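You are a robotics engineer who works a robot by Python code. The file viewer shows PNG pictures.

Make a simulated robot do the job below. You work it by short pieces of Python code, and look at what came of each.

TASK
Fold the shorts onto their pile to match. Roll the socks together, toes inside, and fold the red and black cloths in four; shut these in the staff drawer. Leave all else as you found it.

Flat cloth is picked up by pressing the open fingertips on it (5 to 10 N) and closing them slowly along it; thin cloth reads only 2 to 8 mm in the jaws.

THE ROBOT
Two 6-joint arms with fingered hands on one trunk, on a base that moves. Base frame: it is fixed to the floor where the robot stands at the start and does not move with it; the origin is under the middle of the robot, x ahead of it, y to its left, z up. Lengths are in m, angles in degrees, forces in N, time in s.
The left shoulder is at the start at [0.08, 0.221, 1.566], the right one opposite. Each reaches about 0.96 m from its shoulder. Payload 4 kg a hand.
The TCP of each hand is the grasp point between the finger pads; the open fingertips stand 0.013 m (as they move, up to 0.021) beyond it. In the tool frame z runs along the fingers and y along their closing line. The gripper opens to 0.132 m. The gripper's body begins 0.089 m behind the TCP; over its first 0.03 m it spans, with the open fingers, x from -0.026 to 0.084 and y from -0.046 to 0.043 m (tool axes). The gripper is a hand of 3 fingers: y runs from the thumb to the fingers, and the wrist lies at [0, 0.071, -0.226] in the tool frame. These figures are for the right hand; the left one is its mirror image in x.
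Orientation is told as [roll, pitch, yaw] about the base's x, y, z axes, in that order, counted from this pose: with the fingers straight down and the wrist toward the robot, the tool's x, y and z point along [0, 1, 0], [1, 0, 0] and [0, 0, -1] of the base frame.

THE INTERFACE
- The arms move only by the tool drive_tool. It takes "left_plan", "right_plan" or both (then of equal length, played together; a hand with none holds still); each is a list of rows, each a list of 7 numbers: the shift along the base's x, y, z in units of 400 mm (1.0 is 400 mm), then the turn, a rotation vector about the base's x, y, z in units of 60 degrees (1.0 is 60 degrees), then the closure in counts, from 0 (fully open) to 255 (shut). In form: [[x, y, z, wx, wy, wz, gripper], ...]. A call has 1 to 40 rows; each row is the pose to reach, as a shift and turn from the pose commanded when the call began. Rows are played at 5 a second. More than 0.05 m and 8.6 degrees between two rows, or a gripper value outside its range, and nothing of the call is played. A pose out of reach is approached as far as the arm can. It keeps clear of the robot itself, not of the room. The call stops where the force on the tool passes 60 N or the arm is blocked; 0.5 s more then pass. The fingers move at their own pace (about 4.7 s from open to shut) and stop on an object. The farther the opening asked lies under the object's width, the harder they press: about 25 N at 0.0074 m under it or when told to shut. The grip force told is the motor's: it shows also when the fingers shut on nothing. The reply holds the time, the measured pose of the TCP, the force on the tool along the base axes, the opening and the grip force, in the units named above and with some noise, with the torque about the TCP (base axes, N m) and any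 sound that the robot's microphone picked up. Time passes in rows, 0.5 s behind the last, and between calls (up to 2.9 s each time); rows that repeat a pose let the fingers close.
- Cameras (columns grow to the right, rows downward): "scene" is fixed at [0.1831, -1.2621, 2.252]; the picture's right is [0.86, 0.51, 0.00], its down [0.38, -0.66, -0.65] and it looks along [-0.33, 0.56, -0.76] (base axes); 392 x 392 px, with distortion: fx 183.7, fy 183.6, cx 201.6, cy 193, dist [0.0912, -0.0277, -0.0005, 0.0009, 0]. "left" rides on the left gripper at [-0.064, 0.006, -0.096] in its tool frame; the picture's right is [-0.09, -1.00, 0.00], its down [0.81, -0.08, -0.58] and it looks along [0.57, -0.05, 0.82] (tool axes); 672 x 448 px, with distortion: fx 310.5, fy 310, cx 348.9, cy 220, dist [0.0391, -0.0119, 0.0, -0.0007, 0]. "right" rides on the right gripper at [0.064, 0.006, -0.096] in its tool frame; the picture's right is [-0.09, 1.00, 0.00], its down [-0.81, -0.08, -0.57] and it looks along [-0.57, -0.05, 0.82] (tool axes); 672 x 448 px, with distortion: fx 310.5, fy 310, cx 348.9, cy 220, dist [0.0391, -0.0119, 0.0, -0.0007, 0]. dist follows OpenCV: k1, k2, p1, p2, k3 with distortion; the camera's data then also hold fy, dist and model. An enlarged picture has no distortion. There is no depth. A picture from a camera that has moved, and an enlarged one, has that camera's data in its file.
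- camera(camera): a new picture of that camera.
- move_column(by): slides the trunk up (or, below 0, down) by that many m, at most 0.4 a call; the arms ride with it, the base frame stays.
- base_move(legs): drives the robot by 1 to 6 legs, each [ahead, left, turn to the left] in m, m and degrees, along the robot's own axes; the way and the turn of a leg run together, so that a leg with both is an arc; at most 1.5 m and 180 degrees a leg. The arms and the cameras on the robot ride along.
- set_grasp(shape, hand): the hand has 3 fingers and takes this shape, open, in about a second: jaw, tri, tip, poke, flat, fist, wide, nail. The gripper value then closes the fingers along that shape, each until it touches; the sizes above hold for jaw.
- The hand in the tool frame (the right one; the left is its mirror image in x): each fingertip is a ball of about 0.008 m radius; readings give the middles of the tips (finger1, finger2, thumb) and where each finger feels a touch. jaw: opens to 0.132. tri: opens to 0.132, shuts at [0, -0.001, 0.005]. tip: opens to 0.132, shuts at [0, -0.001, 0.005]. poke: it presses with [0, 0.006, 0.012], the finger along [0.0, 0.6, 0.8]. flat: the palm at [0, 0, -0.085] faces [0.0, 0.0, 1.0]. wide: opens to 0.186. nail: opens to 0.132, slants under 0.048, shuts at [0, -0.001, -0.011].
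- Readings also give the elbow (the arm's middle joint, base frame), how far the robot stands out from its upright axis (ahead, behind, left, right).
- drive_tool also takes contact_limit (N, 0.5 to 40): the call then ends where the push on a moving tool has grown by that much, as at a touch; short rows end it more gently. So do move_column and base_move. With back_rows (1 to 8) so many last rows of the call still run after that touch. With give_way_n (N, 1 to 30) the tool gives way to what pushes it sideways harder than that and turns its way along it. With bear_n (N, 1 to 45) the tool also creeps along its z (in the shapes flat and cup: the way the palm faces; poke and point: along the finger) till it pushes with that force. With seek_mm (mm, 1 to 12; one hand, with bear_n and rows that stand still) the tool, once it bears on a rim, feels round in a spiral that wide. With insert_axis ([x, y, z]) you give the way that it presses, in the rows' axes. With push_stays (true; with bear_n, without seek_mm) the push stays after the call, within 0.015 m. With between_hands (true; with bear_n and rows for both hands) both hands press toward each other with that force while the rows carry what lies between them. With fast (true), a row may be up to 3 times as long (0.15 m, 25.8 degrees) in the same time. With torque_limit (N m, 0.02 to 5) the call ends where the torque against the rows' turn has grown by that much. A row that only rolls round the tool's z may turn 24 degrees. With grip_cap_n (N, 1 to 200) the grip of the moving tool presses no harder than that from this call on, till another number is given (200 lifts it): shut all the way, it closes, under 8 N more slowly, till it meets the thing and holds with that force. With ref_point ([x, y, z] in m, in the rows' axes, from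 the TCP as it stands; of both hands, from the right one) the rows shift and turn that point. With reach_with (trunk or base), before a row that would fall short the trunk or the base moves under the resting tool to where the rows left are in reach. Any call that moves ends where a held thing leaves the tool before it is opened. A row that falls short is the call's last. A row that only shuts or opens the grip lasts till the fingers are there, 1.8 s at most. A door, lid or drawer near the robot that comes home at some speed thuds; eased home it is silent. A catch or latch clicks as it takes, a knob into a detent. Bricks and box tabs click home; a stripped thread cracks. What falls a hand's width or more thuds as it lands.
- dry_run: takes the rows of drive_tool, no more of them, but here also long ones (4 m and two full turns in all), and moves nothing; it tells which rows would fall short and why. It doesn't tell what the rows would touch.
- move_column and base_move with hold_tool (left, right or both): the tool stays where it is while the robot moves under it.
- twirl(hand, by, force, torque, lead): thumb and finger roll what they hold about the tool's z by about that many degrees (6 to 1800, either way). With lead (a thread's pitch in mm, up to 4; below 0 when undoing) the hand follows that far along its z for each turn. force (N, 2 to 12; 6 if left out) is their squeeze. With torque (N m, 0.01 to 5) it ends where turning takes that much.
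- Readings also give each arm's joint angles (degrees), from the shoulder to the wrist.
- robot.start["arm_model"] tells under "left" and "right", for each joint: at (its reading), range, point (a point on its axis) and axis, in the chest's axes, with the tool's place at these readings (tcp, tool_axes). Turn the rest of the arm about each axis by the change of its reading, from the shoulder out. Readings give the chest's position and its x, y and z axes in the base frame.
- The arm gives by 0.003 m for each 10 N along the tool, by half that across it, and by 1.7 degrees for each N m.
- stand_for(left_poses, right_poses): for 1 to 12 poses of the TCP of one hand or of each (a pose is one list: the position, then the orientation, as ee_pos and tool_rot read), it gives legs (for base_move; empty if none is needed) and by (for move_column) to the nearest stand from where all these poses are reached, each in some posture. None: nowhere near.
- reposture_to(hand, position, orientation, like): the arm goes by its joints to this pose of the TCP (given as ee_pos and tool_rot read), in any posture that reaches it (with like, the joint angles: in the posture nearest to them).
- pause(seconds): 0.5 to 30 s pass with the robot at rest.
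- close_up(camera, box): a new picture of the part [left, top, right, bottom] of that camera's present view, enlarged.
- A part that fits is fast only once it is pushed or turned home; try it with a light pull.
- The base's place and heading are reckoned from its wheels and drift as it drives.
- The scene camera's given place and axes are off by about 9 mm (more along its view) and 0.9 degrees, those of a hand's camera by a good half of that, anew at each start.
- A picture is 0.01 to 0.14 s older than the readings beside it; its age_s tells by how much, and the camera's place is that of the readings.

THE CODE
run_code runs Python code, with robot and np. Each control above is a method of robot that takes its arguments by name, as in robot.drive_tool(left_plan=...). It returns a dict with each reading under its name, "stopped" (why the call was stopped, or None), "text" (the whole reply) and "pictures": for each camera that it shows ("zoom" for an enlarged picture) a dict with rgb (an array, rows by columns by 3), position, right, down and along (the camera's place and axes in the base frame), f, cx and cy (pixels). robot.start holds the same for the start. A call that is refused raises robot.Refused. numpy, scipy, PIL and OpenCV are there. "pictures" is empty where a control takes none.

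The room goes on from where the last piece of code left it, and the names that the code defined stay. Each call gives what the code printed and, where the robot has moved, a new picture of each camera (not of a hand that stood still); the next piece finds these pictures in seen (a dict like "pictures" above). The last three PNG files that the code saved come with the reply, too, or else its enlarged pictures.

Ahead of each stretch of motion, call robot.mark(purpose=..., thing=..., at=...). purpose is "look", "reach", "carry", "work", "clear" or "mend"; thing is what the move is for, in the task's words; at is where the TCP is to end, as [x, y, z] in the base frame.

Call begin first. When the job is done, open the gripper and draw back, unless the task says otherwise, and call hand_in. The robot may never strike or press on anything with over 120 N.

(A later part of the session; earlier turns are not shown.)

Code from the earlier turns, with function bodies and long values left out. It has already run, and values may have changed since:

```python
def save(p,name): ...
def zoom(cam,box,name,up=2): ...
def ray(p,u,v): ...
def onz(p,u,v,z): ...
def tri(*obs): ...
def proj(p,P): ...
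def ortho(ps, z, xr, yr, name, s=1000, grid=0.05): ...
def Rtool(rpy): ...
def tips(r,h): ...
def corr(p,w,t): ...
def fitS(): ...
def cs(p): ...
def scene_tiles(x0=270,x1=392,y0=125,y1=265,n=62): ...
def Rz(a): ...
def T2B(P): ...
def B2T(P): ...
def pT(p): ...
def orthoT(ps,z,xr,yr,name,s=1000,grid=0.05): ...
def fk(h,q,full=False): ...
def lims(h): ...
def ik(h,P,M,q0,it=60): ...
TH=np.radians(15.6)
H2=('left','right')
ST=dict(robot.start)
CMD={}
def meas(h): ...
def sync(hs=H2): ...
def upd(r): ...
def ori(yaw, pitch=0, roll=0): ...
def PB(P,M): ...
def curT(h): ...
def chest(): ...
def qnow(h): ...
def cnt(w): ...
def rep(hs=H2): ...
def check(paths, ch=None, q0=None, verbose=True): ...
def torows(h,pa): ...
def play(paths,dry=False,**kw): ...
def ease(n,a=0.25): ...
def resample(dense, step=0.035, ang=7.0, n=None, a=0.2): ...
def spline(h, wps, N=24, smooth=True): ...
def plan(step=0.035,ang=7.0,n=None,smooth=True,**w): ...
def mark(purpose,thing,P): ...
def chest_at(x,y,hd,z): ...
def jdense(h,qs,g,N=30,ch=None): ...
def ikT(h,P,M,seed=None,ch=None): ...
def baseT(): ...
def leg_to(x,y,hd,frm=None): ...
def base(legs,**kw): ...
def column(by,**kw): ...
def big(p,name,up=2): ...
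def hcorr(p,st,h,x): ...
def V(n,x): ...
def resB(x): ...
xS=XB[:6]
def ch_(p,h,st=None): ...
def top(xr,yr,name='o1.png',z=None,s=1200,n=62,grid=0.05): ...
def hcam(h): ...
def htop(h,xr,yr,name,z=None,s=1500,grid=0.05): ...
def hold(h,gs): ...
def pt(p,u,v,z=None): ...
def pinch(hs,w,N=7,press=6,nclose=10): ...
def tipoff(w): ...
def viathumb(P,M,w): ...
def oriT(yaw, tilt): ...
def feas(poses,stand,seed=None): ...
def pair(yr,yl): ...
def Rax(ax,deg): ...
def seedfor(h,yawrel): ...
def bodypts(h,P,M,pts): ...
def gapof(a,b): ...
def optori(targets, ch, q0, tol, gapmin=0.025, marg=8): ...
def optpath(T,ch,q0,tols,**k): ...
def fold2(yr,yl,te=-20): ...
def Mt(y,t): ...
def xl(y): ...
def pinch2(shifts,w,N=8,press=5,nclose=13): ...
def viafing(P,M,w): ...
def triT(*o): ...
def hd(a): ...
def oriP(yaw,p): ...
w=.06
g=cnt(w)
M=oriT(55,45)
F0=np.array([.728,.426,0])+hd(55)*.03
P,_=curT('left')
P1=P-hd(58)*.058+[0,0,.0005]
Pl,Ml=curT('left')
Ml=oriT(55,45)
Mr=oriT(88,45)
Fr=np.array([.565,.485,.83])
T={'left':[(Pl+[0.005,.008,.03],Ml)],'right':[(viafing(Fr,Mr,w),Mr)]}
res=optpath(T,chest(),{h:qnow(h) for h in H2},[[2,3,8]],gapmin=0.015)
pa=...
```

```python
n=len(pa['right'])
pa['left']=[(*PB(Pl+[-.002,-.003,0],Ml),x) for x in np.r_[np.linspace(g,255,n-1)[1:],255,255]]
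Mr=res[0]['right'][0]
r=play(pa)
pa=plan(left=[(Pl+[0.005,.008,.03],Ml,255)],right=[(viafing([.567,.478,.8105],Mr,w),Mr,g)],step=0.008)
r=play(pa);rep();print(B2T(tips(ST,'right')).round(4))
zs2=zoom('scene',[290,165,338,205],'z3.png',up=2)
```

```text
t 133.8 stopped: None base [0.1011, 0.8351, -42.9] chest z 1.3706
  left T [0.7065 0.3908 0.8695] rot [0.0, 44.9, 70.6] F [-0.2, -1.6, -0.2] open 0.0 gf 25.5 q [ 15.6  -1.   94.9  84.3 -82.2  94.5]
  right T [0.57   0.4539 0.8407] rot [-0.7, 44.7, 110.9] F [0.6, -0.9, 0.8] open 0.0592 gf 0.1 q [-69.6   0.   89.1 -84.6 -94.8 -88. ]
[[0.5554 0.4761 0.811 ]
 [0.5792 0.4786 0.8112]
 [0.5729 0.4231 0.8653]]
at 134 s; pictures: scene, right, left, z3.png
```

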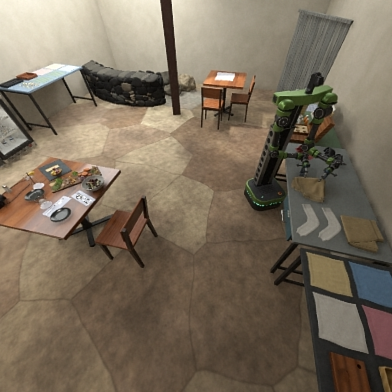

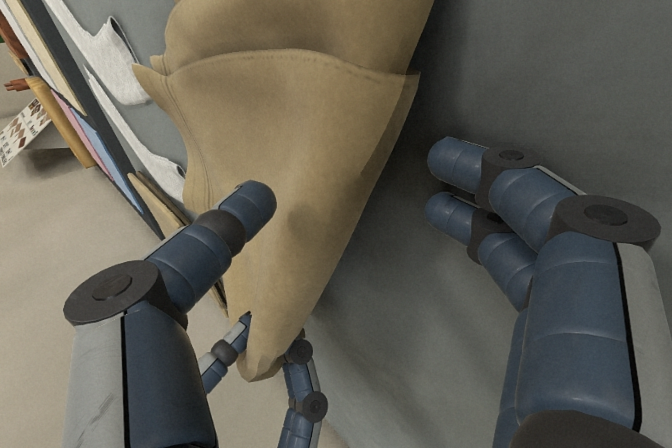

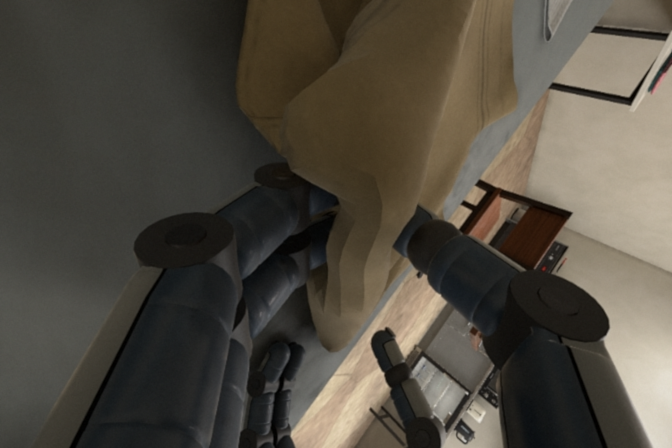

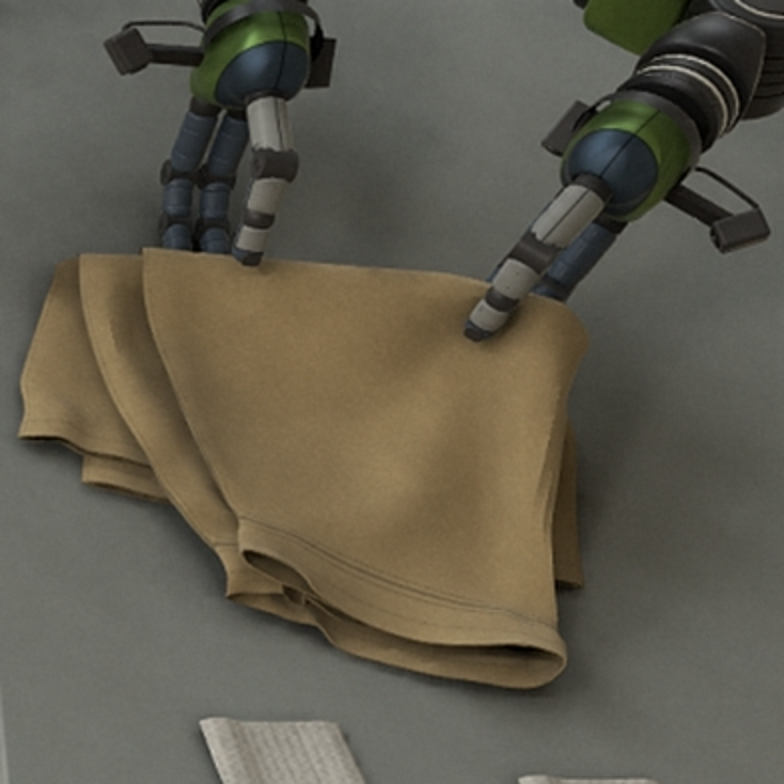

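```python
print(ST['left_fingertips'])
Mr2=oriT(80,45)
T={'left':[curT('left')],'right':[(viafing([.552,.414,.8095],Mr2,w),Mr2)]}
res=optpath(T,chest(),{h:qnow(h) for h in H2},[[2,2,8]],gapmin=0.015,marg=5)
Mr2=res[0]['right'][0];Pr=viafing([.552,.414,.8095],Mr2,w)
mark('reach','shorts',Pr)
pa=plan(right=[(viafing([.565,.445,.8095],Mr,w),oriT(90,45),g),(Pr,Mr2,g)],step=0.009)
check(pa)
pa['right']+=[(*PB(Pr,Mr2),x) for x in list(np.linspace(g,255,12)[1:])+[255]]
r=play(pa);rep();print(ST['right_fingertips'])
zs2=zoom('scene',[290,165,338,205],'z3.png',up=2)
```

```text
[[-0.0122, 0.0068, 0.0064], [0.0126, 0.0066, 0.0058], [0.0004, -0.013, 0.0051]]
0 ('l', [0.0, -0.0, 0.0], 33, [16.0, -1.0, 94.0, 84.0, -82.0, 94.0]) ('r', [0.0, -0.0, 0.0], 15, [-59.0, 5.0, 83.0, -84.0, -100.0, -87.0]) 0.035
right n 10 maxerr 0.0001 bad [] margin [38. 66. 58. 79. 15. 84.] maxdq 1 wall 0.644 low 0.815 qend [ -59.    5.   83.  -84. -100.  -87.]
t 139.9 stopped: None base [0.1011, 0.8351, -42.9] chest z 1.3706
  left T [0.7067 0.391  0.8694] rot [0.1, 44.9, 70.6] F [-0.1, -1.5, -0.1] open 0.0 gf 25.2 q [ 15.7  -1.   94.9  84.3 -82.3  94.6]
  right T [0.5487 0.3904 0.8396] rot [0.4, 44.8, 95.9] F [0.8, 0.0, 0.4] open 0.014 gf 25.0 q [ -59.7    4.8   83.1  -84.4 -100.6  -87.2]
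[[0.0113, 0.011, 0.0033], [-0.0118, 0.0119, 0.0027], [0.0007, -0.0088, 0.0021]]
at 140 s; pictures: scene, right, z3.png
```

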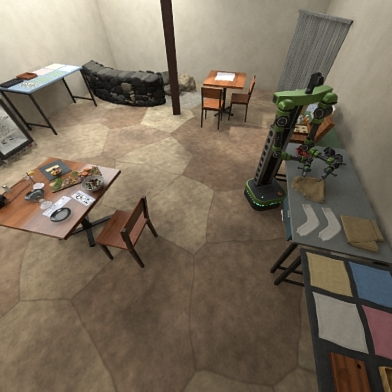

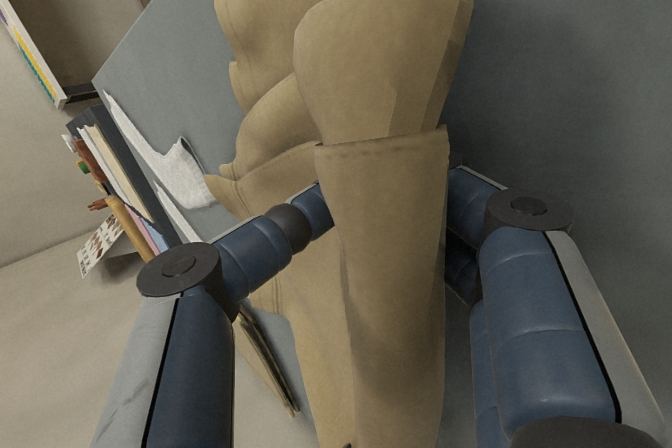

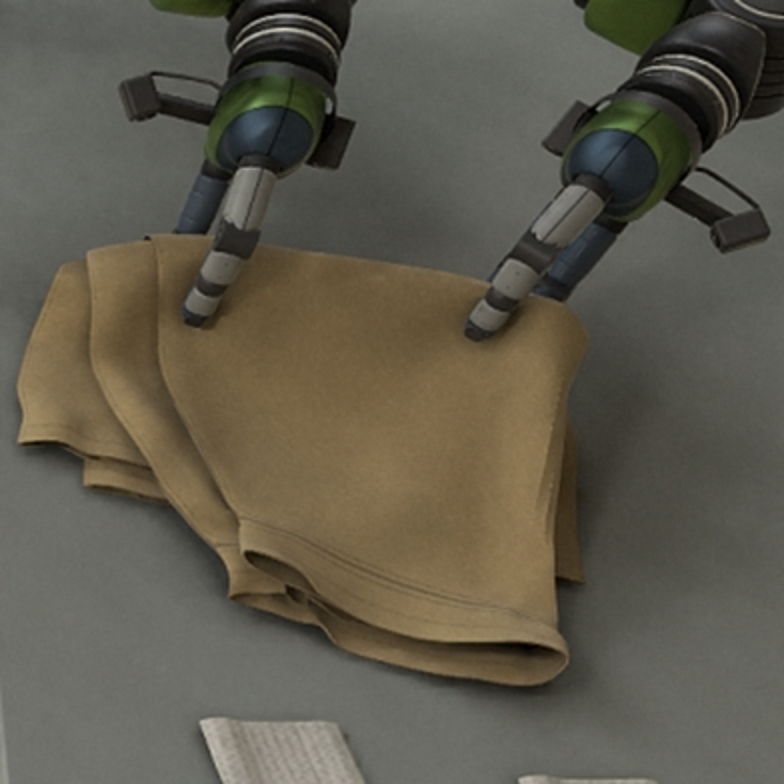

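```python
def rob2T(p,st=None):
    x,y,h=baseT() if st is None else st[:3];return np.array([x,y,0])+Rz(np.radians(h))@np.array(p,float)
bh=baseT()[2]
Pl,Ml=curT('left');Pr,Mr=curT('right')
El=rob2T([.58,-.038,1.125]);Er=rob2T([.598,-.195,1.125])
def pairway(f,z):
    c0=(Pl+Pr)/2;c1=(El+Er)/2;c=c0+(c1-c0)*f
    v0=(Pl-Pr)[:2];v1=(El-Er)[:2];a0=np.arctan2(v0[1],v0[0]);a1=np.arctan2(v1[1],v1[0]);a=a0+(a1-a0)*f
    v=np.array([np.cos(a),np.sin(a),0])*0.157/2;c[2]=z
    return c+v,c-v
T={'left':[],'right':[]}
for f,z,tl in ((.12,.93,42),(.5,1.05,36),(1,1.125,32)):
    a,b=pairway(f,z);T['left'].append((a,oriT(55+f*(143+bh-55),tl)));T['right'].append((b,oriT(80+f*(168+bh-80),tl)))
res=optpath(T,chest(),{h:qnow(h) for h in H2},[[6,6,6]]*3,gapmin=0.015,marg=6)
pa=plan(**{h:[(T[h][i][0],res[i][h][0],255) for i in range(3)] for h in H2},step=0.022)
check(pa);print('spacing',[round(np.linalg.norm(a[0]-b[0]),3) for a,b in zip(pa['left'],pa['right'])])
```

```text
0 ('l', [-0.0, 0.0, -0.0], 38, [11.0, -1.0, 107.0, 78.0, -77.0, 108.0]) ('r', [-0.0, -0.0, -0.0], 21, [-55.0, 1.0, 104.0, -83.0, -94.0, -105.0]) 0.074
1 ('l', [-0.0, 0.0, -0.0], 22, [-3.0, 5.0, 125.0, 50.0, -70.0, 143.0]) ('r', [-0.0, -0.0, -0.0], 19, [-37.0, 3.0, 128.0, -62.0, -80.0, -136.0]) 0.097
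2 ('l', [-1.0, -2.0, -4.0], 6, [-22.0, 17.0, 126.0, 18.0, -72.0, 166.0]) ('r', [-0.0, -1.0, -1.0], 6, [-11.0, 14.0, 132.0, -23.0, -76.0, -166.0]) 0.086
left n 21 maxerr 0.0000 bad [] margin [85. 64. 19. 80. 33.  6.] maxdq 5 wall 0.885 low 0.848 qend [-22.  17. 126.  18. -72. 166.]
right n 21 maxerr 0.0000 bad [] margin [48. 66. 14. 80. 15.  6.] maxdq 6 wall 0.643 low 0.823 qend [ -11.   14.  132.  -23.  -76. -166.]
 arm gap 0.036
spacing [np.float64(0.16), np.float64(0.16), np.float64(0.159), np.float64(0.158), np.float64(0.157), np.float64(0.157), np.float64(0.157), np.float64(0.157), np.float64(0.157), np.float64(0.157), np.float64(0.157), np.float64(0.157), np.float64(0.157), np.float64(0.157), np.float64(0.157), np.float64(0.157), np.float64(0.156), np.float64(0.156), np.float64(0.157), np.float64(0.157), np.float64(0.157)]
at 140 s; pictures: none, as the robot has not moved
```

```python
mark('carry','shorts',[.877,-.195,.86])
r=play(pa);rep()
zs2=zoom('scene',[280,150,350,225],'z3.png',up=2)
```

```text
t 145.4 stopped: None base [0.1011, 0.8351, -42.9] chest z 1.3706
  left T [0.5926 0.2623 1.1249] rot [-3.1, 33.0, 94.6] F [0.2, -1.9, -1.5] open 0.0 gf 24.6 q [-21.7  17.  126.7  18.1 -72.3 166.2]
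  right T [0.4692 0.1652 1.1239] rot [-0.7, 32.5, 123.9] F [0.8, -0.5, -1.1] open 0.0134 gf 25.3 q [ -11.7   13.2  133.   -23.6  -76.3 -165.9]
at 145 s; pictures: scene, right, left, z3.png
```

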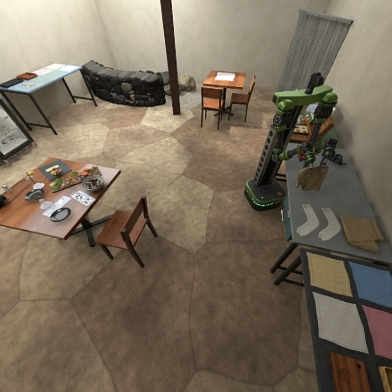

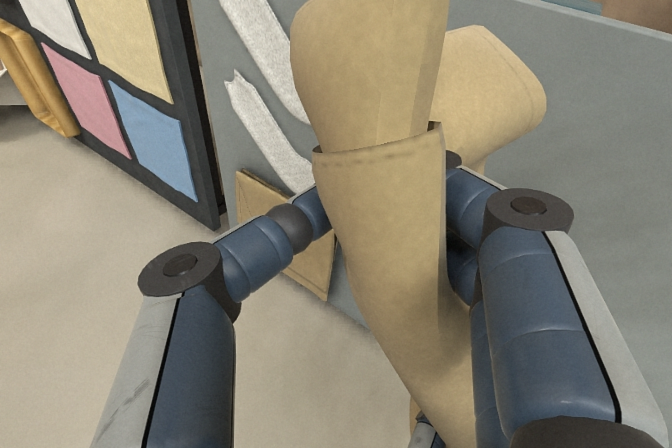

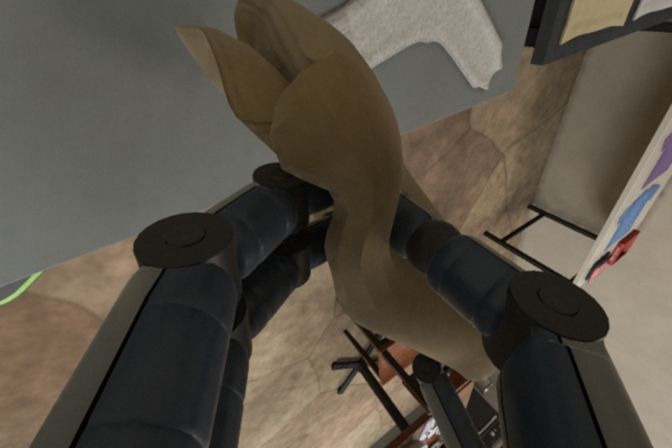

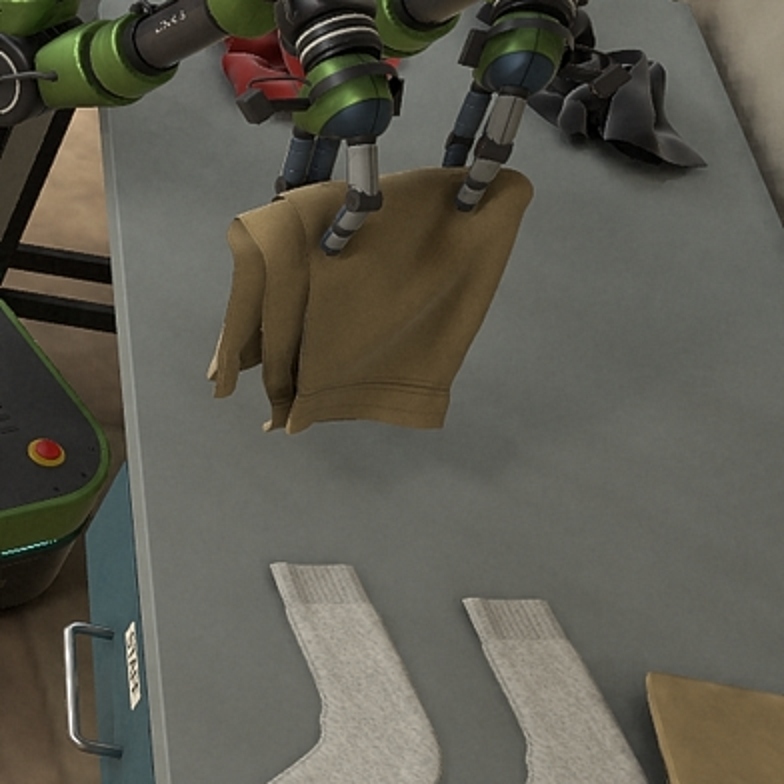

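```python
base([leg_to(0.33,0.005,0)]);rep()
zs2=zoom('scene',[315,175,392,260],'z3.png',up=3)
c=cs(zs2);Tt=np.vstack([tips(ST,'left'),tips(ST,'right')]);u,v=proj(c,Tt);print((u*3+1).round(),(v*3+1).round())
```

```text
base T [0.3508 0.0081 0.5   ] None
t 150.9 stopped: None base [0.3357, 0.1021, 16.1] chest z 1.3706
  left T [ 0.9291 -0.02    1.1244] rot [-3.1, 32.9, 153.9] F [2.1, -1.8, -1.2] open 0.0 gf 25.0 q [-21.7  17.  126.7  18.1 -72.3 166.1]
  right T [ 0.9501 -0.1758  1.1242] rot [-0.7, 32.4, -176.8] F [0.3, 0.3, -1.1] open 0.013 gf 24.8 q [ -11.7   13.3  133.   -23.6  -76.4 -165.9]
[ 925.  905.  960. 1055. 1044. 1103.] [320. 340. 333. 574. 542. 554.]
at 151 s; pictures: scene, right, left, z3.png
```

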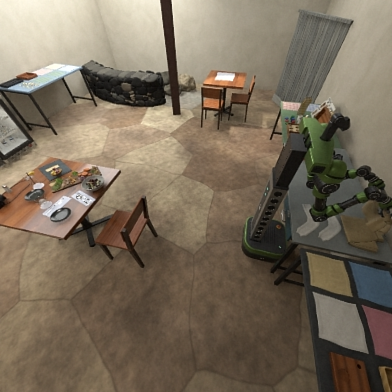

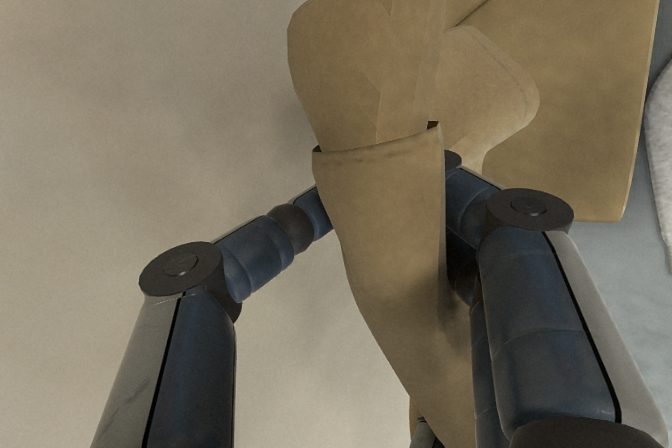

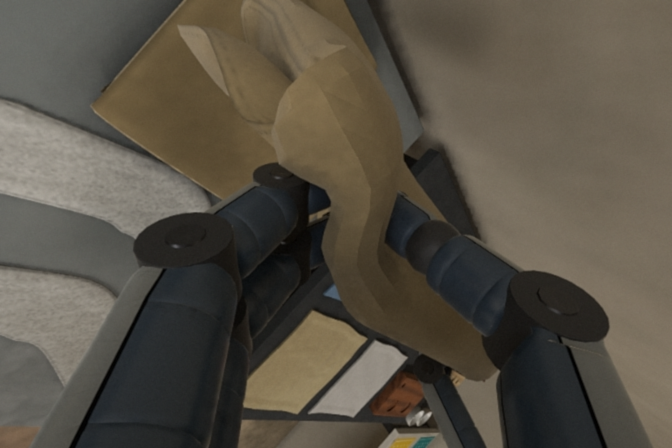

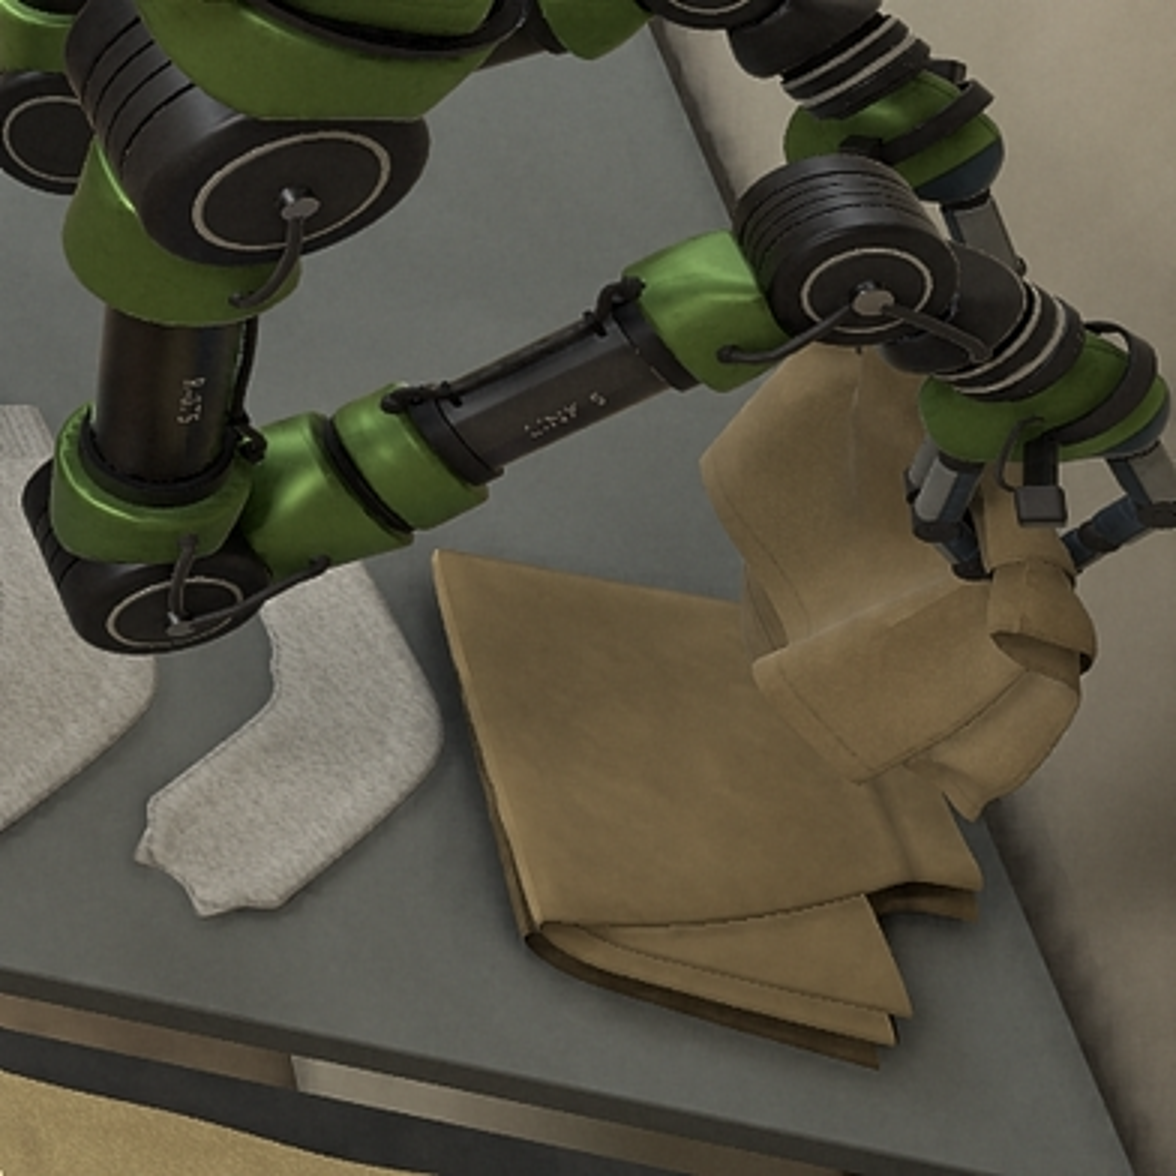

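```python
TH0=np.radians(15.6);OFF=np.zeros(3)
def T2B(P): return np.asarray(P,float)@Rz(TH).T+OFF
def B2T(P): return (np.asarray(P,float)-OFF)@Rz(TH)
def T2Bv(P): return np.asarray(P,float)@Rz(TH).T
def B2Tv(P): return np.asarray(P,float)@Rz(TH)
def pT(p):
    q=dict(p)
    for k in('right','down','along'): q[k]=B2Tv(p[k])
    q['position']=B2T(p['position']);return q
def cs(p):
    q=corr(p,xS[:3],xS[3:]);D=Rz(TH-TH0)
    for k in('right','down','along'): q[k]=D@q[k]
    q['position']=T2B(q['position']@Rz(TH0));return q
def pinch2(shifts,w,N=8,press=5,nclose=13):
    g=cnt(w);pa={}
    for h,sft in shifts.items():
        P,M=CMD[h];d=T2Bv(sft)
        pa[h]=[(P,M,g)]*press+[(P+d*f,M,g+(255-g)*f) for f in np.linspace(0,1,nclose+1)[1:]]+[(P+d,M,255)]*2
    r=play(pa,bear_n=N);rep(list(shifts));print([r[h+'_fingertips'] for h in shifts]);return r
def anchor(meas_T,true_T,wrot=0.15):
    # meas_T: landmarks as seen in the present T frame; true_T: their true places. Moves the frame so they agree.
    global TH,OFF
    A=np.array(meas_T,float)[:,:2];B=np.array(true_T,float)[:,:2];a=A-A.mean(0);b=B-B.mean(0)
    an=np.arctan2((b[:,0]*a[:,1]-b[:,1]*a[:,0]).sum(),(a*b).sum()+wrot**2)
    R=Rz(an)[:2,:2];t=A.mean(0)-R@B.mean(0)
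    OFF=T2B([t[0],t[1],0]);TH=TH+an
    print('anchor: turn %.2f shift'%np.degrees(an),(A.mean(0)-B.mean(0)).round(4),'res',np.abs(B@R.T+t-A).max().round(4))
pl=hcam('left');pr=hcam('right')
L1=big(pl,'z1.png');R1b=big(pr,'z2.png')
print(pt(pl,92,107,.825),pt(pr,620,220,.825))
print('y2',pt(pl,310,312,.827),'y1',pt(pl,246,390,.827))
```

```text
[0.8458 0.0131 0.825 ] [0.846  0.0163 0.825 ]
y2 [ 0.7541 -0.437   0.827 ] y1 [ 0.5541 -0.4572  0.827 ]
at 152 s; pictures: z1.png, z2.png
```

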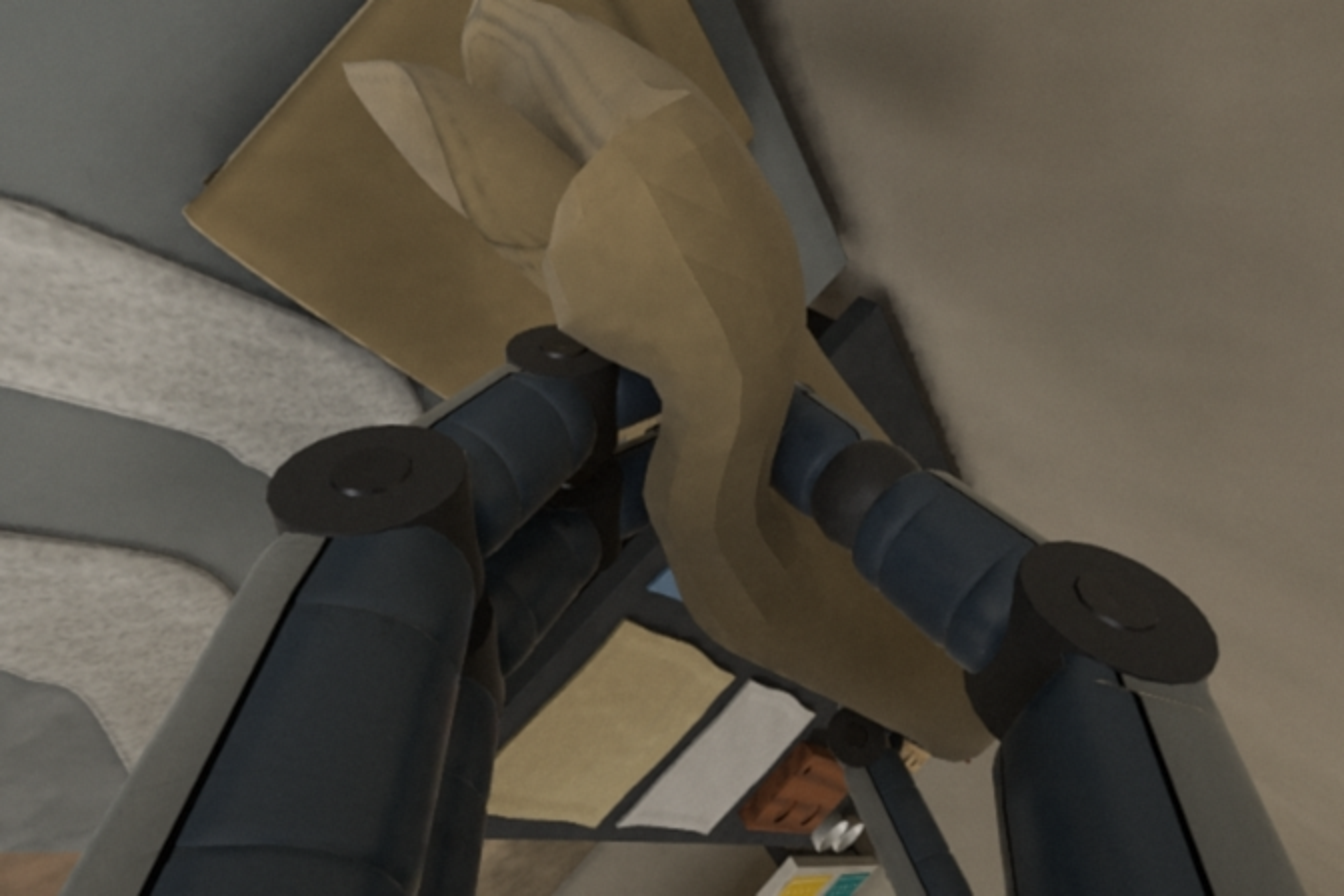

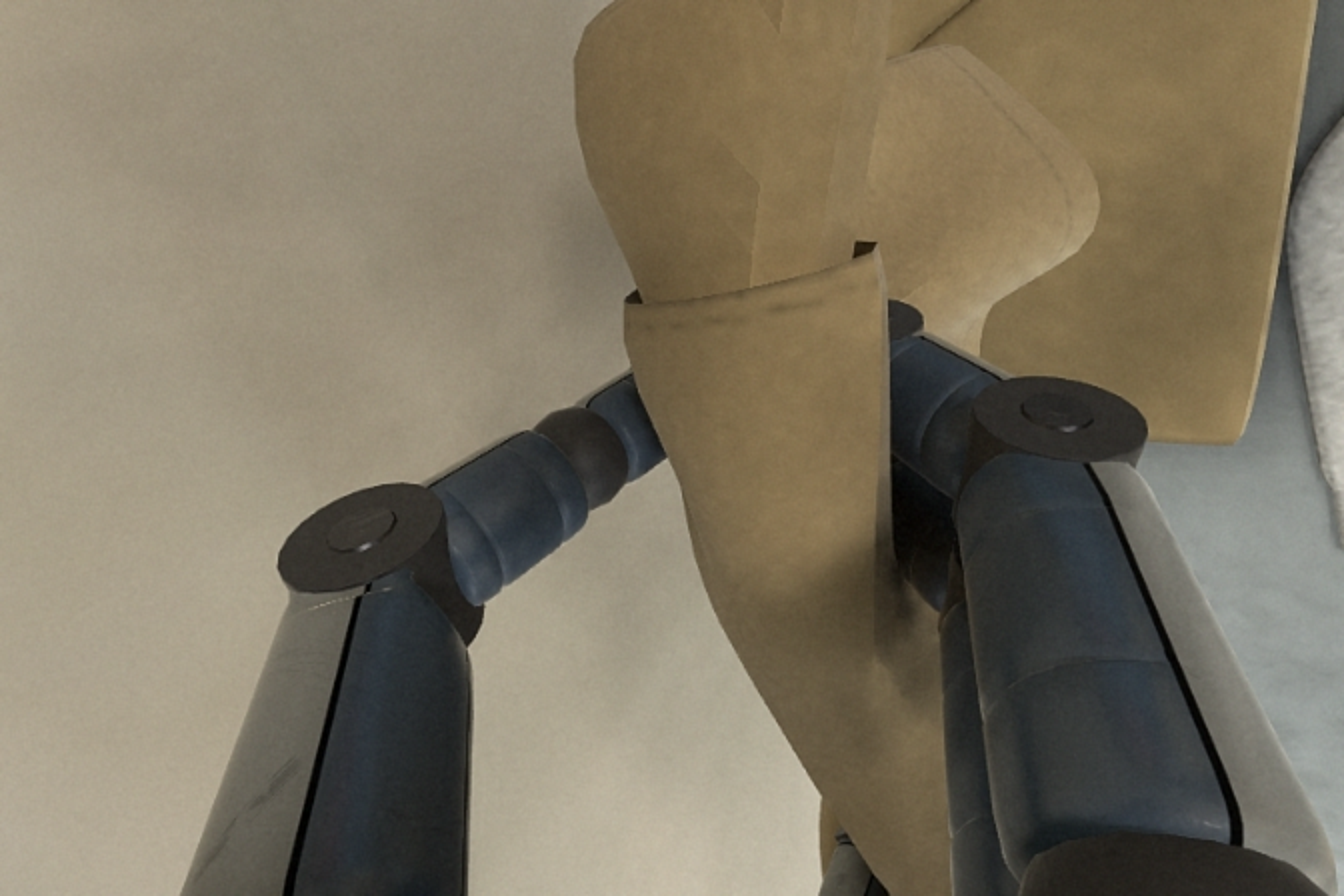

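```python
anchor([pt(L1,184,214,.825),pt(R1b,1240,441,.825),pt(L1,622,622,.827),pt(L1,750,140,.825)],[[.832,.009],[.832,.009],[.745,-.442],[1.094,-.174]])
print(baseT(),curT('left')[0],curT('right')[0])
T={'left':[([1.056,-.036,1.105],oriT(143,8))],'right':[([1.074,-.192,1.105],oriT(166,8))]}
res=optpath(T,chest(),{h:qnow(h) for h in H2},[[4,4,6]],gapmin=0.015,marg=5)
pa=plan(**{h:[(T[h][0][0],res[0][h][0],255)] for h in H2},step=0.018)
check(pa)
```

```text
anchor: turn -0.25 shift [0.0137 0.0054] res 0.002
(np.float64(0.3364306627979784), np.float64(0.00028202183484691765), np.float64(0.7503936863529024)) [ 0.91480914 -0.02522945  1.1244    ] [ 0.93656654 -0.18094334  1.1242    ]
0 ('l', [-0.0, -0.0, 0.0], 6, [-20.0, 47.0, 80.0, 13.0, -81.0, 166.0]) ('r', [-0.0, -0.0, 0.0], 6, [-5.0, 42.0, 90.0, -14.0, -86.0, -166.0]) 0.073
left n 10 maxerr 0.0000 bad [] margin [ 86.  77.  23. 146.  34.   5.] maxdq 6 wall 1.106 low 0.963 qend [-20.  47.  80.  13. -81. 166.]
right n 10 maxerr 0.0000 bad [] margin [ 96.  81.  16. 141.  29.   5.] maxdq 5 wall 1.131 low 0.954 qend [  -5.   42.   90.  -14.  -86. -166.]
 arm gap 0.073
at 152 s; pictures: none, as the robot has not moved
```

```python
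r=play(pa);rep()
zs2=zoom('scene',[325,180,392,255],'z3.png',up=3)
```

```text
t 154.8 stopped: None base [0.3358, 0.1021, 16.1] chest z 1.3706
  left T [ 1.0554 -0.0362  1.1054] rot [0.2, 7.9, 158.4] F [1.0, -2.2, 0.2] open 0.0 gf 25.0 q [-20.2  46.5  81.8  13.1 -81.7 166.2]
  right T [ 1.0737 -0.1918  1.1049] rot [0.3, 8.2, -178.5] F [-0.4, 1.8, -1.6] open 0.0126 gf 24.8 q [  -4.8   41.5   91.6  -14.6  -86.5 -166. ]
at 155 s; pictures: scene, right, left, z3.png
```

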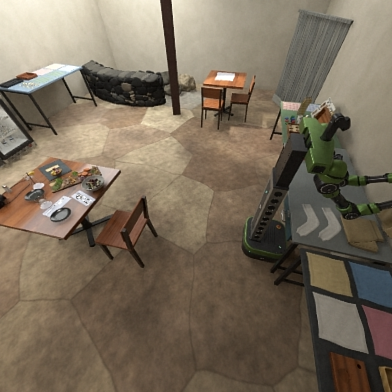

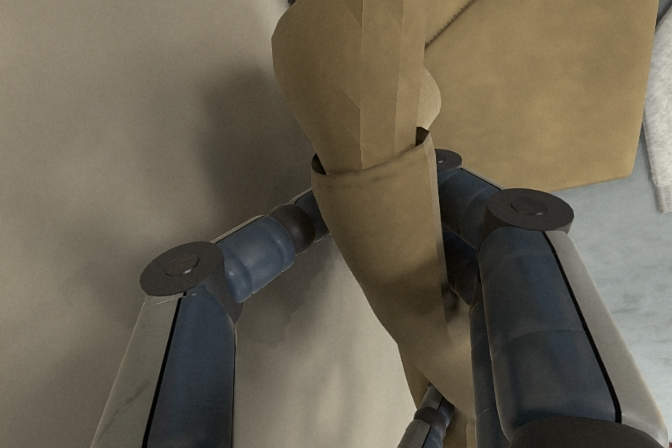

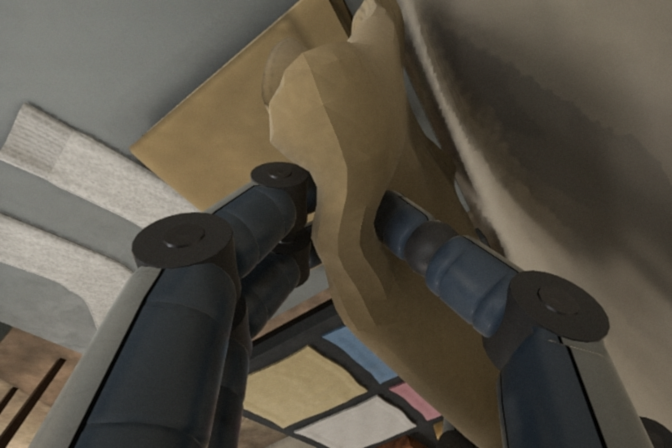

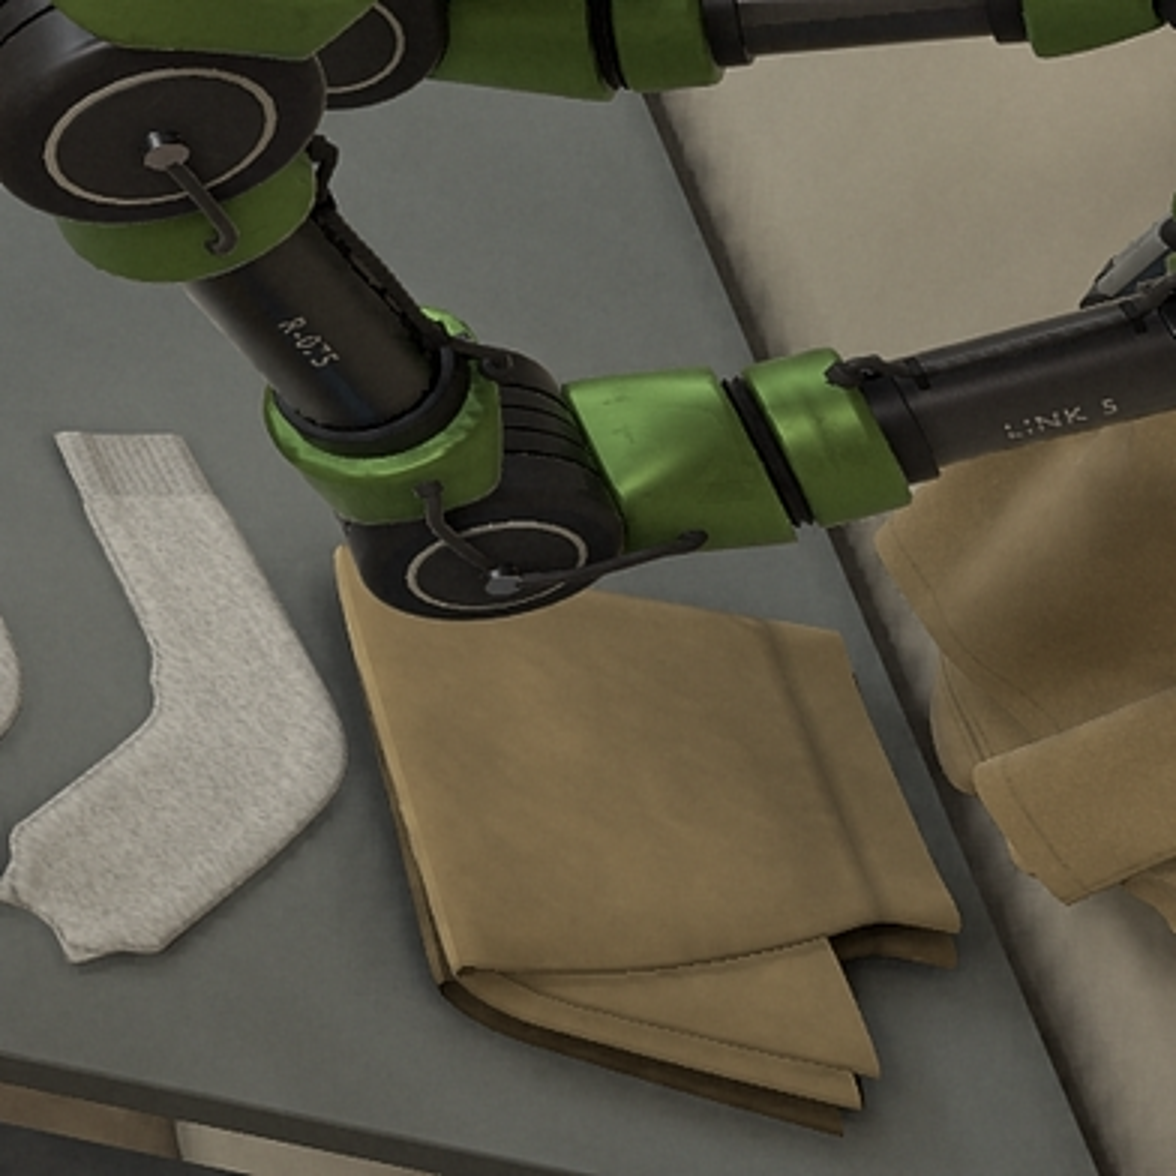

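```python
way=[(1.070,1.05,10),(1.04,.992,20),(.982,.935,33),(.925,.886,42),(.880,.853,46)]
T={'right':[([x,-.193,z],oriT(167,t)) for x,z,t in way],'left':[([x-.018,-.037,z],oriT(143,t)) for x,z,t in way]}
res=optpath(T,chest(),{h:qnow(h) for h in H2},[[4,4,6]]*5,gapmin=0.015,marg=5)
pa=plan(**{h:[(T[h][i][0],res[i][h][0],255) for i in range(5)] for h in H2},step=0.016)
check(pa);play(pa,dry=True)
```

```text
0 ('r', [0.0, 0.0, -0.0], 7, [-5.0, 35.0, 91.0, -14.0, -78.0, -165.0]) ('l', [0.0, 0.0, 0.0], 8, [-20.0, 41.0, 82.0, 14.0, -74.0, 164.0]) 0.077
1 ('r', [0.0, 0.0, 0.0], 11, [-6.0, 21.0, 100.0, -19.0, -64.0, -161.0]) ('l', [0.0, 0.0, 0.0], 10, [-20.0, 27.0, 92.0, 18.0, -61.0, 162.0]) 0.085
2 ('r', [0.0, 0.0, 0.0], 24, [-9.0, 3.0, 108.0, -33.0, -44.0, -148.0]) ('l', [0.0, 0.0, 0.0], 17, [-21.0, 9.0, 101.0, 25.0, -40.0, 155.0]) 0.089
3 ('r', [0.0, 0.0, 0.0], 38, [-13.0, -10.0, 109.0, -59.0, -31.0, -121.0]) ('l', [0.0, 0.0, 0.0], 34, [-23.0, -4.0, 102.0, 42.0, -22.0, 138.0]) 0.091
4 ('r', [0.0, 0.0, 0.0], 40, [-16.0, -18.0, 107.0, -83.0, -30.0, -96.0]) ('l', [0.0, 0.0, 0.0], 46, [-26.0, -11.0, 101.0, 70.0, -13.0, 110.0]) 0.093
left n 25 maxerr 0.0001 bad [] margin [81. 55. 45. 94. 35.  6.] maxdq 6 wall 1.106 low 0.827 qend [-26. -11. 101.  70. -13. 110.]
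right n 25 maxerr 0.0001 bad [] margin [91. 48. 38. 81. 30.  6.] maxdq 8 wall 1.131 low 0.827 qend [-16. -18. 107. -83. -30. -96.]
 arm gap 0.073
every row is in reach
left fingertips at the last pose, as now bent (base frame): [[0.855, 0.217, 0.842], [0.848, 0.194, 0.843], [0.862, 0.201, 0.859]]
right fingertips at the last pose, as now bent (base frame): [[0.906, 0.048, 0.843], [0.905, 0.071, 0.84], [0.915, 0.06, 0.858]]
at 156 s; pictures: scene
```

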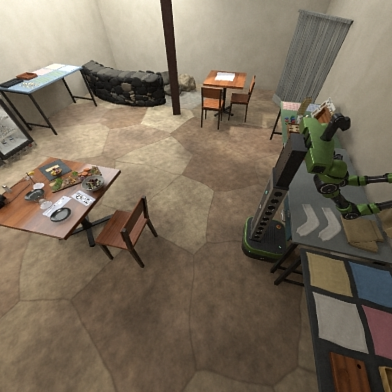

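```python
r=play(pa);rep()
zs2=zoom('scene',[330,195,392,257],'z3.png',up=3)
```

```text
t 161.7 stopped: None base [0.3358, 0.1021, 16.1] chest z 1.3707
  left T [ 0.8617 -0.0362  0.8534] rot [0.0, 45.9, 158.7] F [3.2, -0.7, 1.2] open 0.0 gf 25.0 q [-26.2 -11.  101.5  68.3 -12.2 111.3]
  right T [ 0.879  -0.1921  0.8541] rot [0.0, 46.1, -177.6] F [0.7, -0.4, 2.5] open 0.0126 gf 25.2 q [-15.7 -17.8 107.1 -83.4 -29.6 -95.3]
at 162 s; pictures: scene, right, left, z3.png
```

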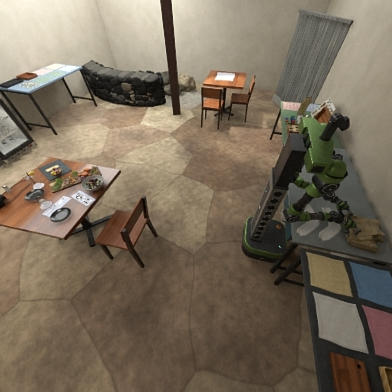

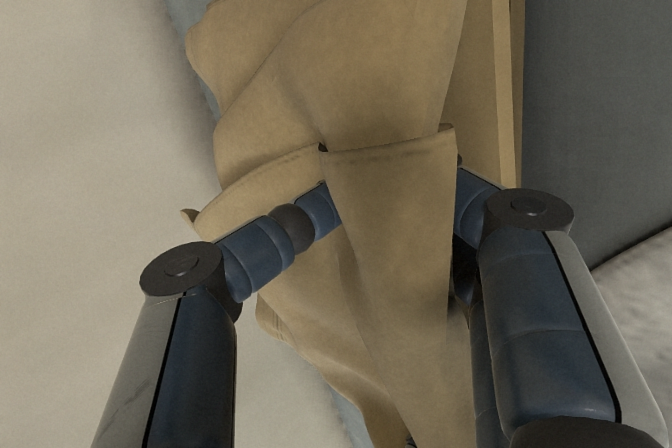

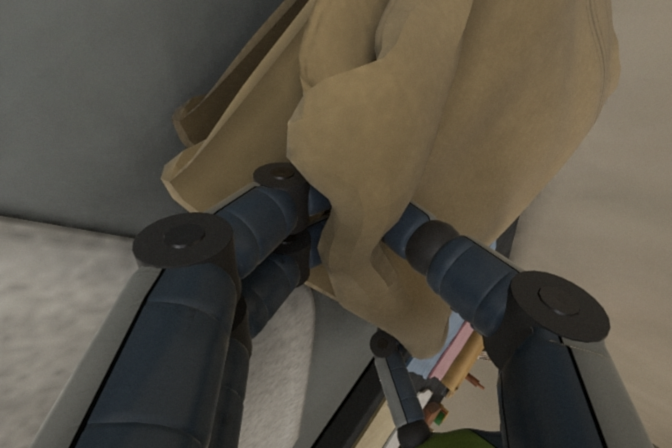

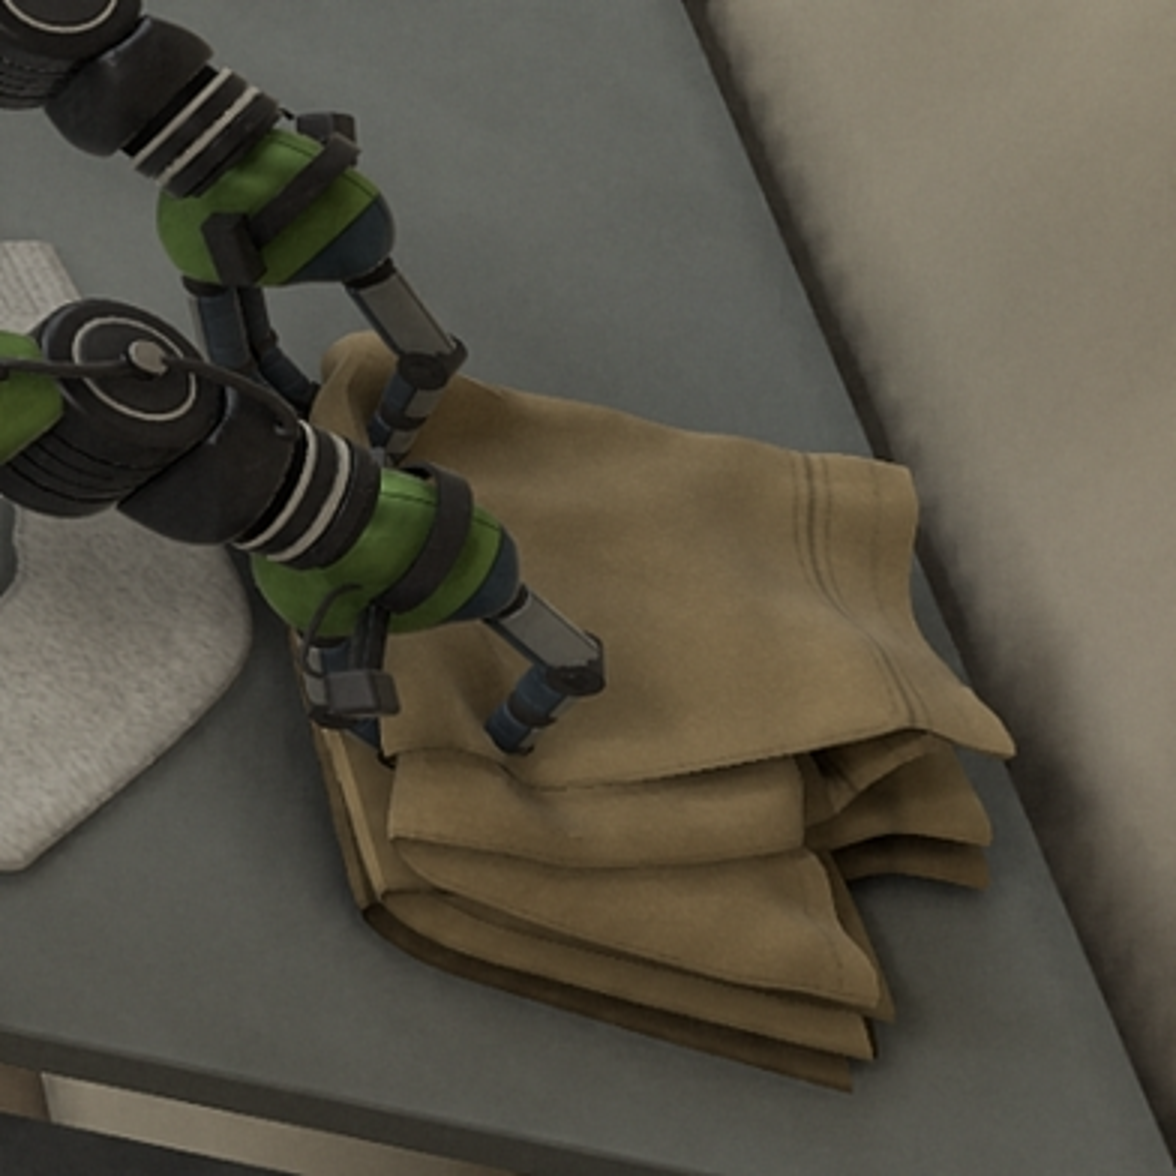

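```python
zs3=zoom('scene',[362,218,392,248],'z3.png',up=3)
orthoT(cs(zs2),.845,(0.75,1.18),(-0.36,0.1),'o1.png',1800)
```

```text
at 162 s; pictures: z3.png, o1.png
```

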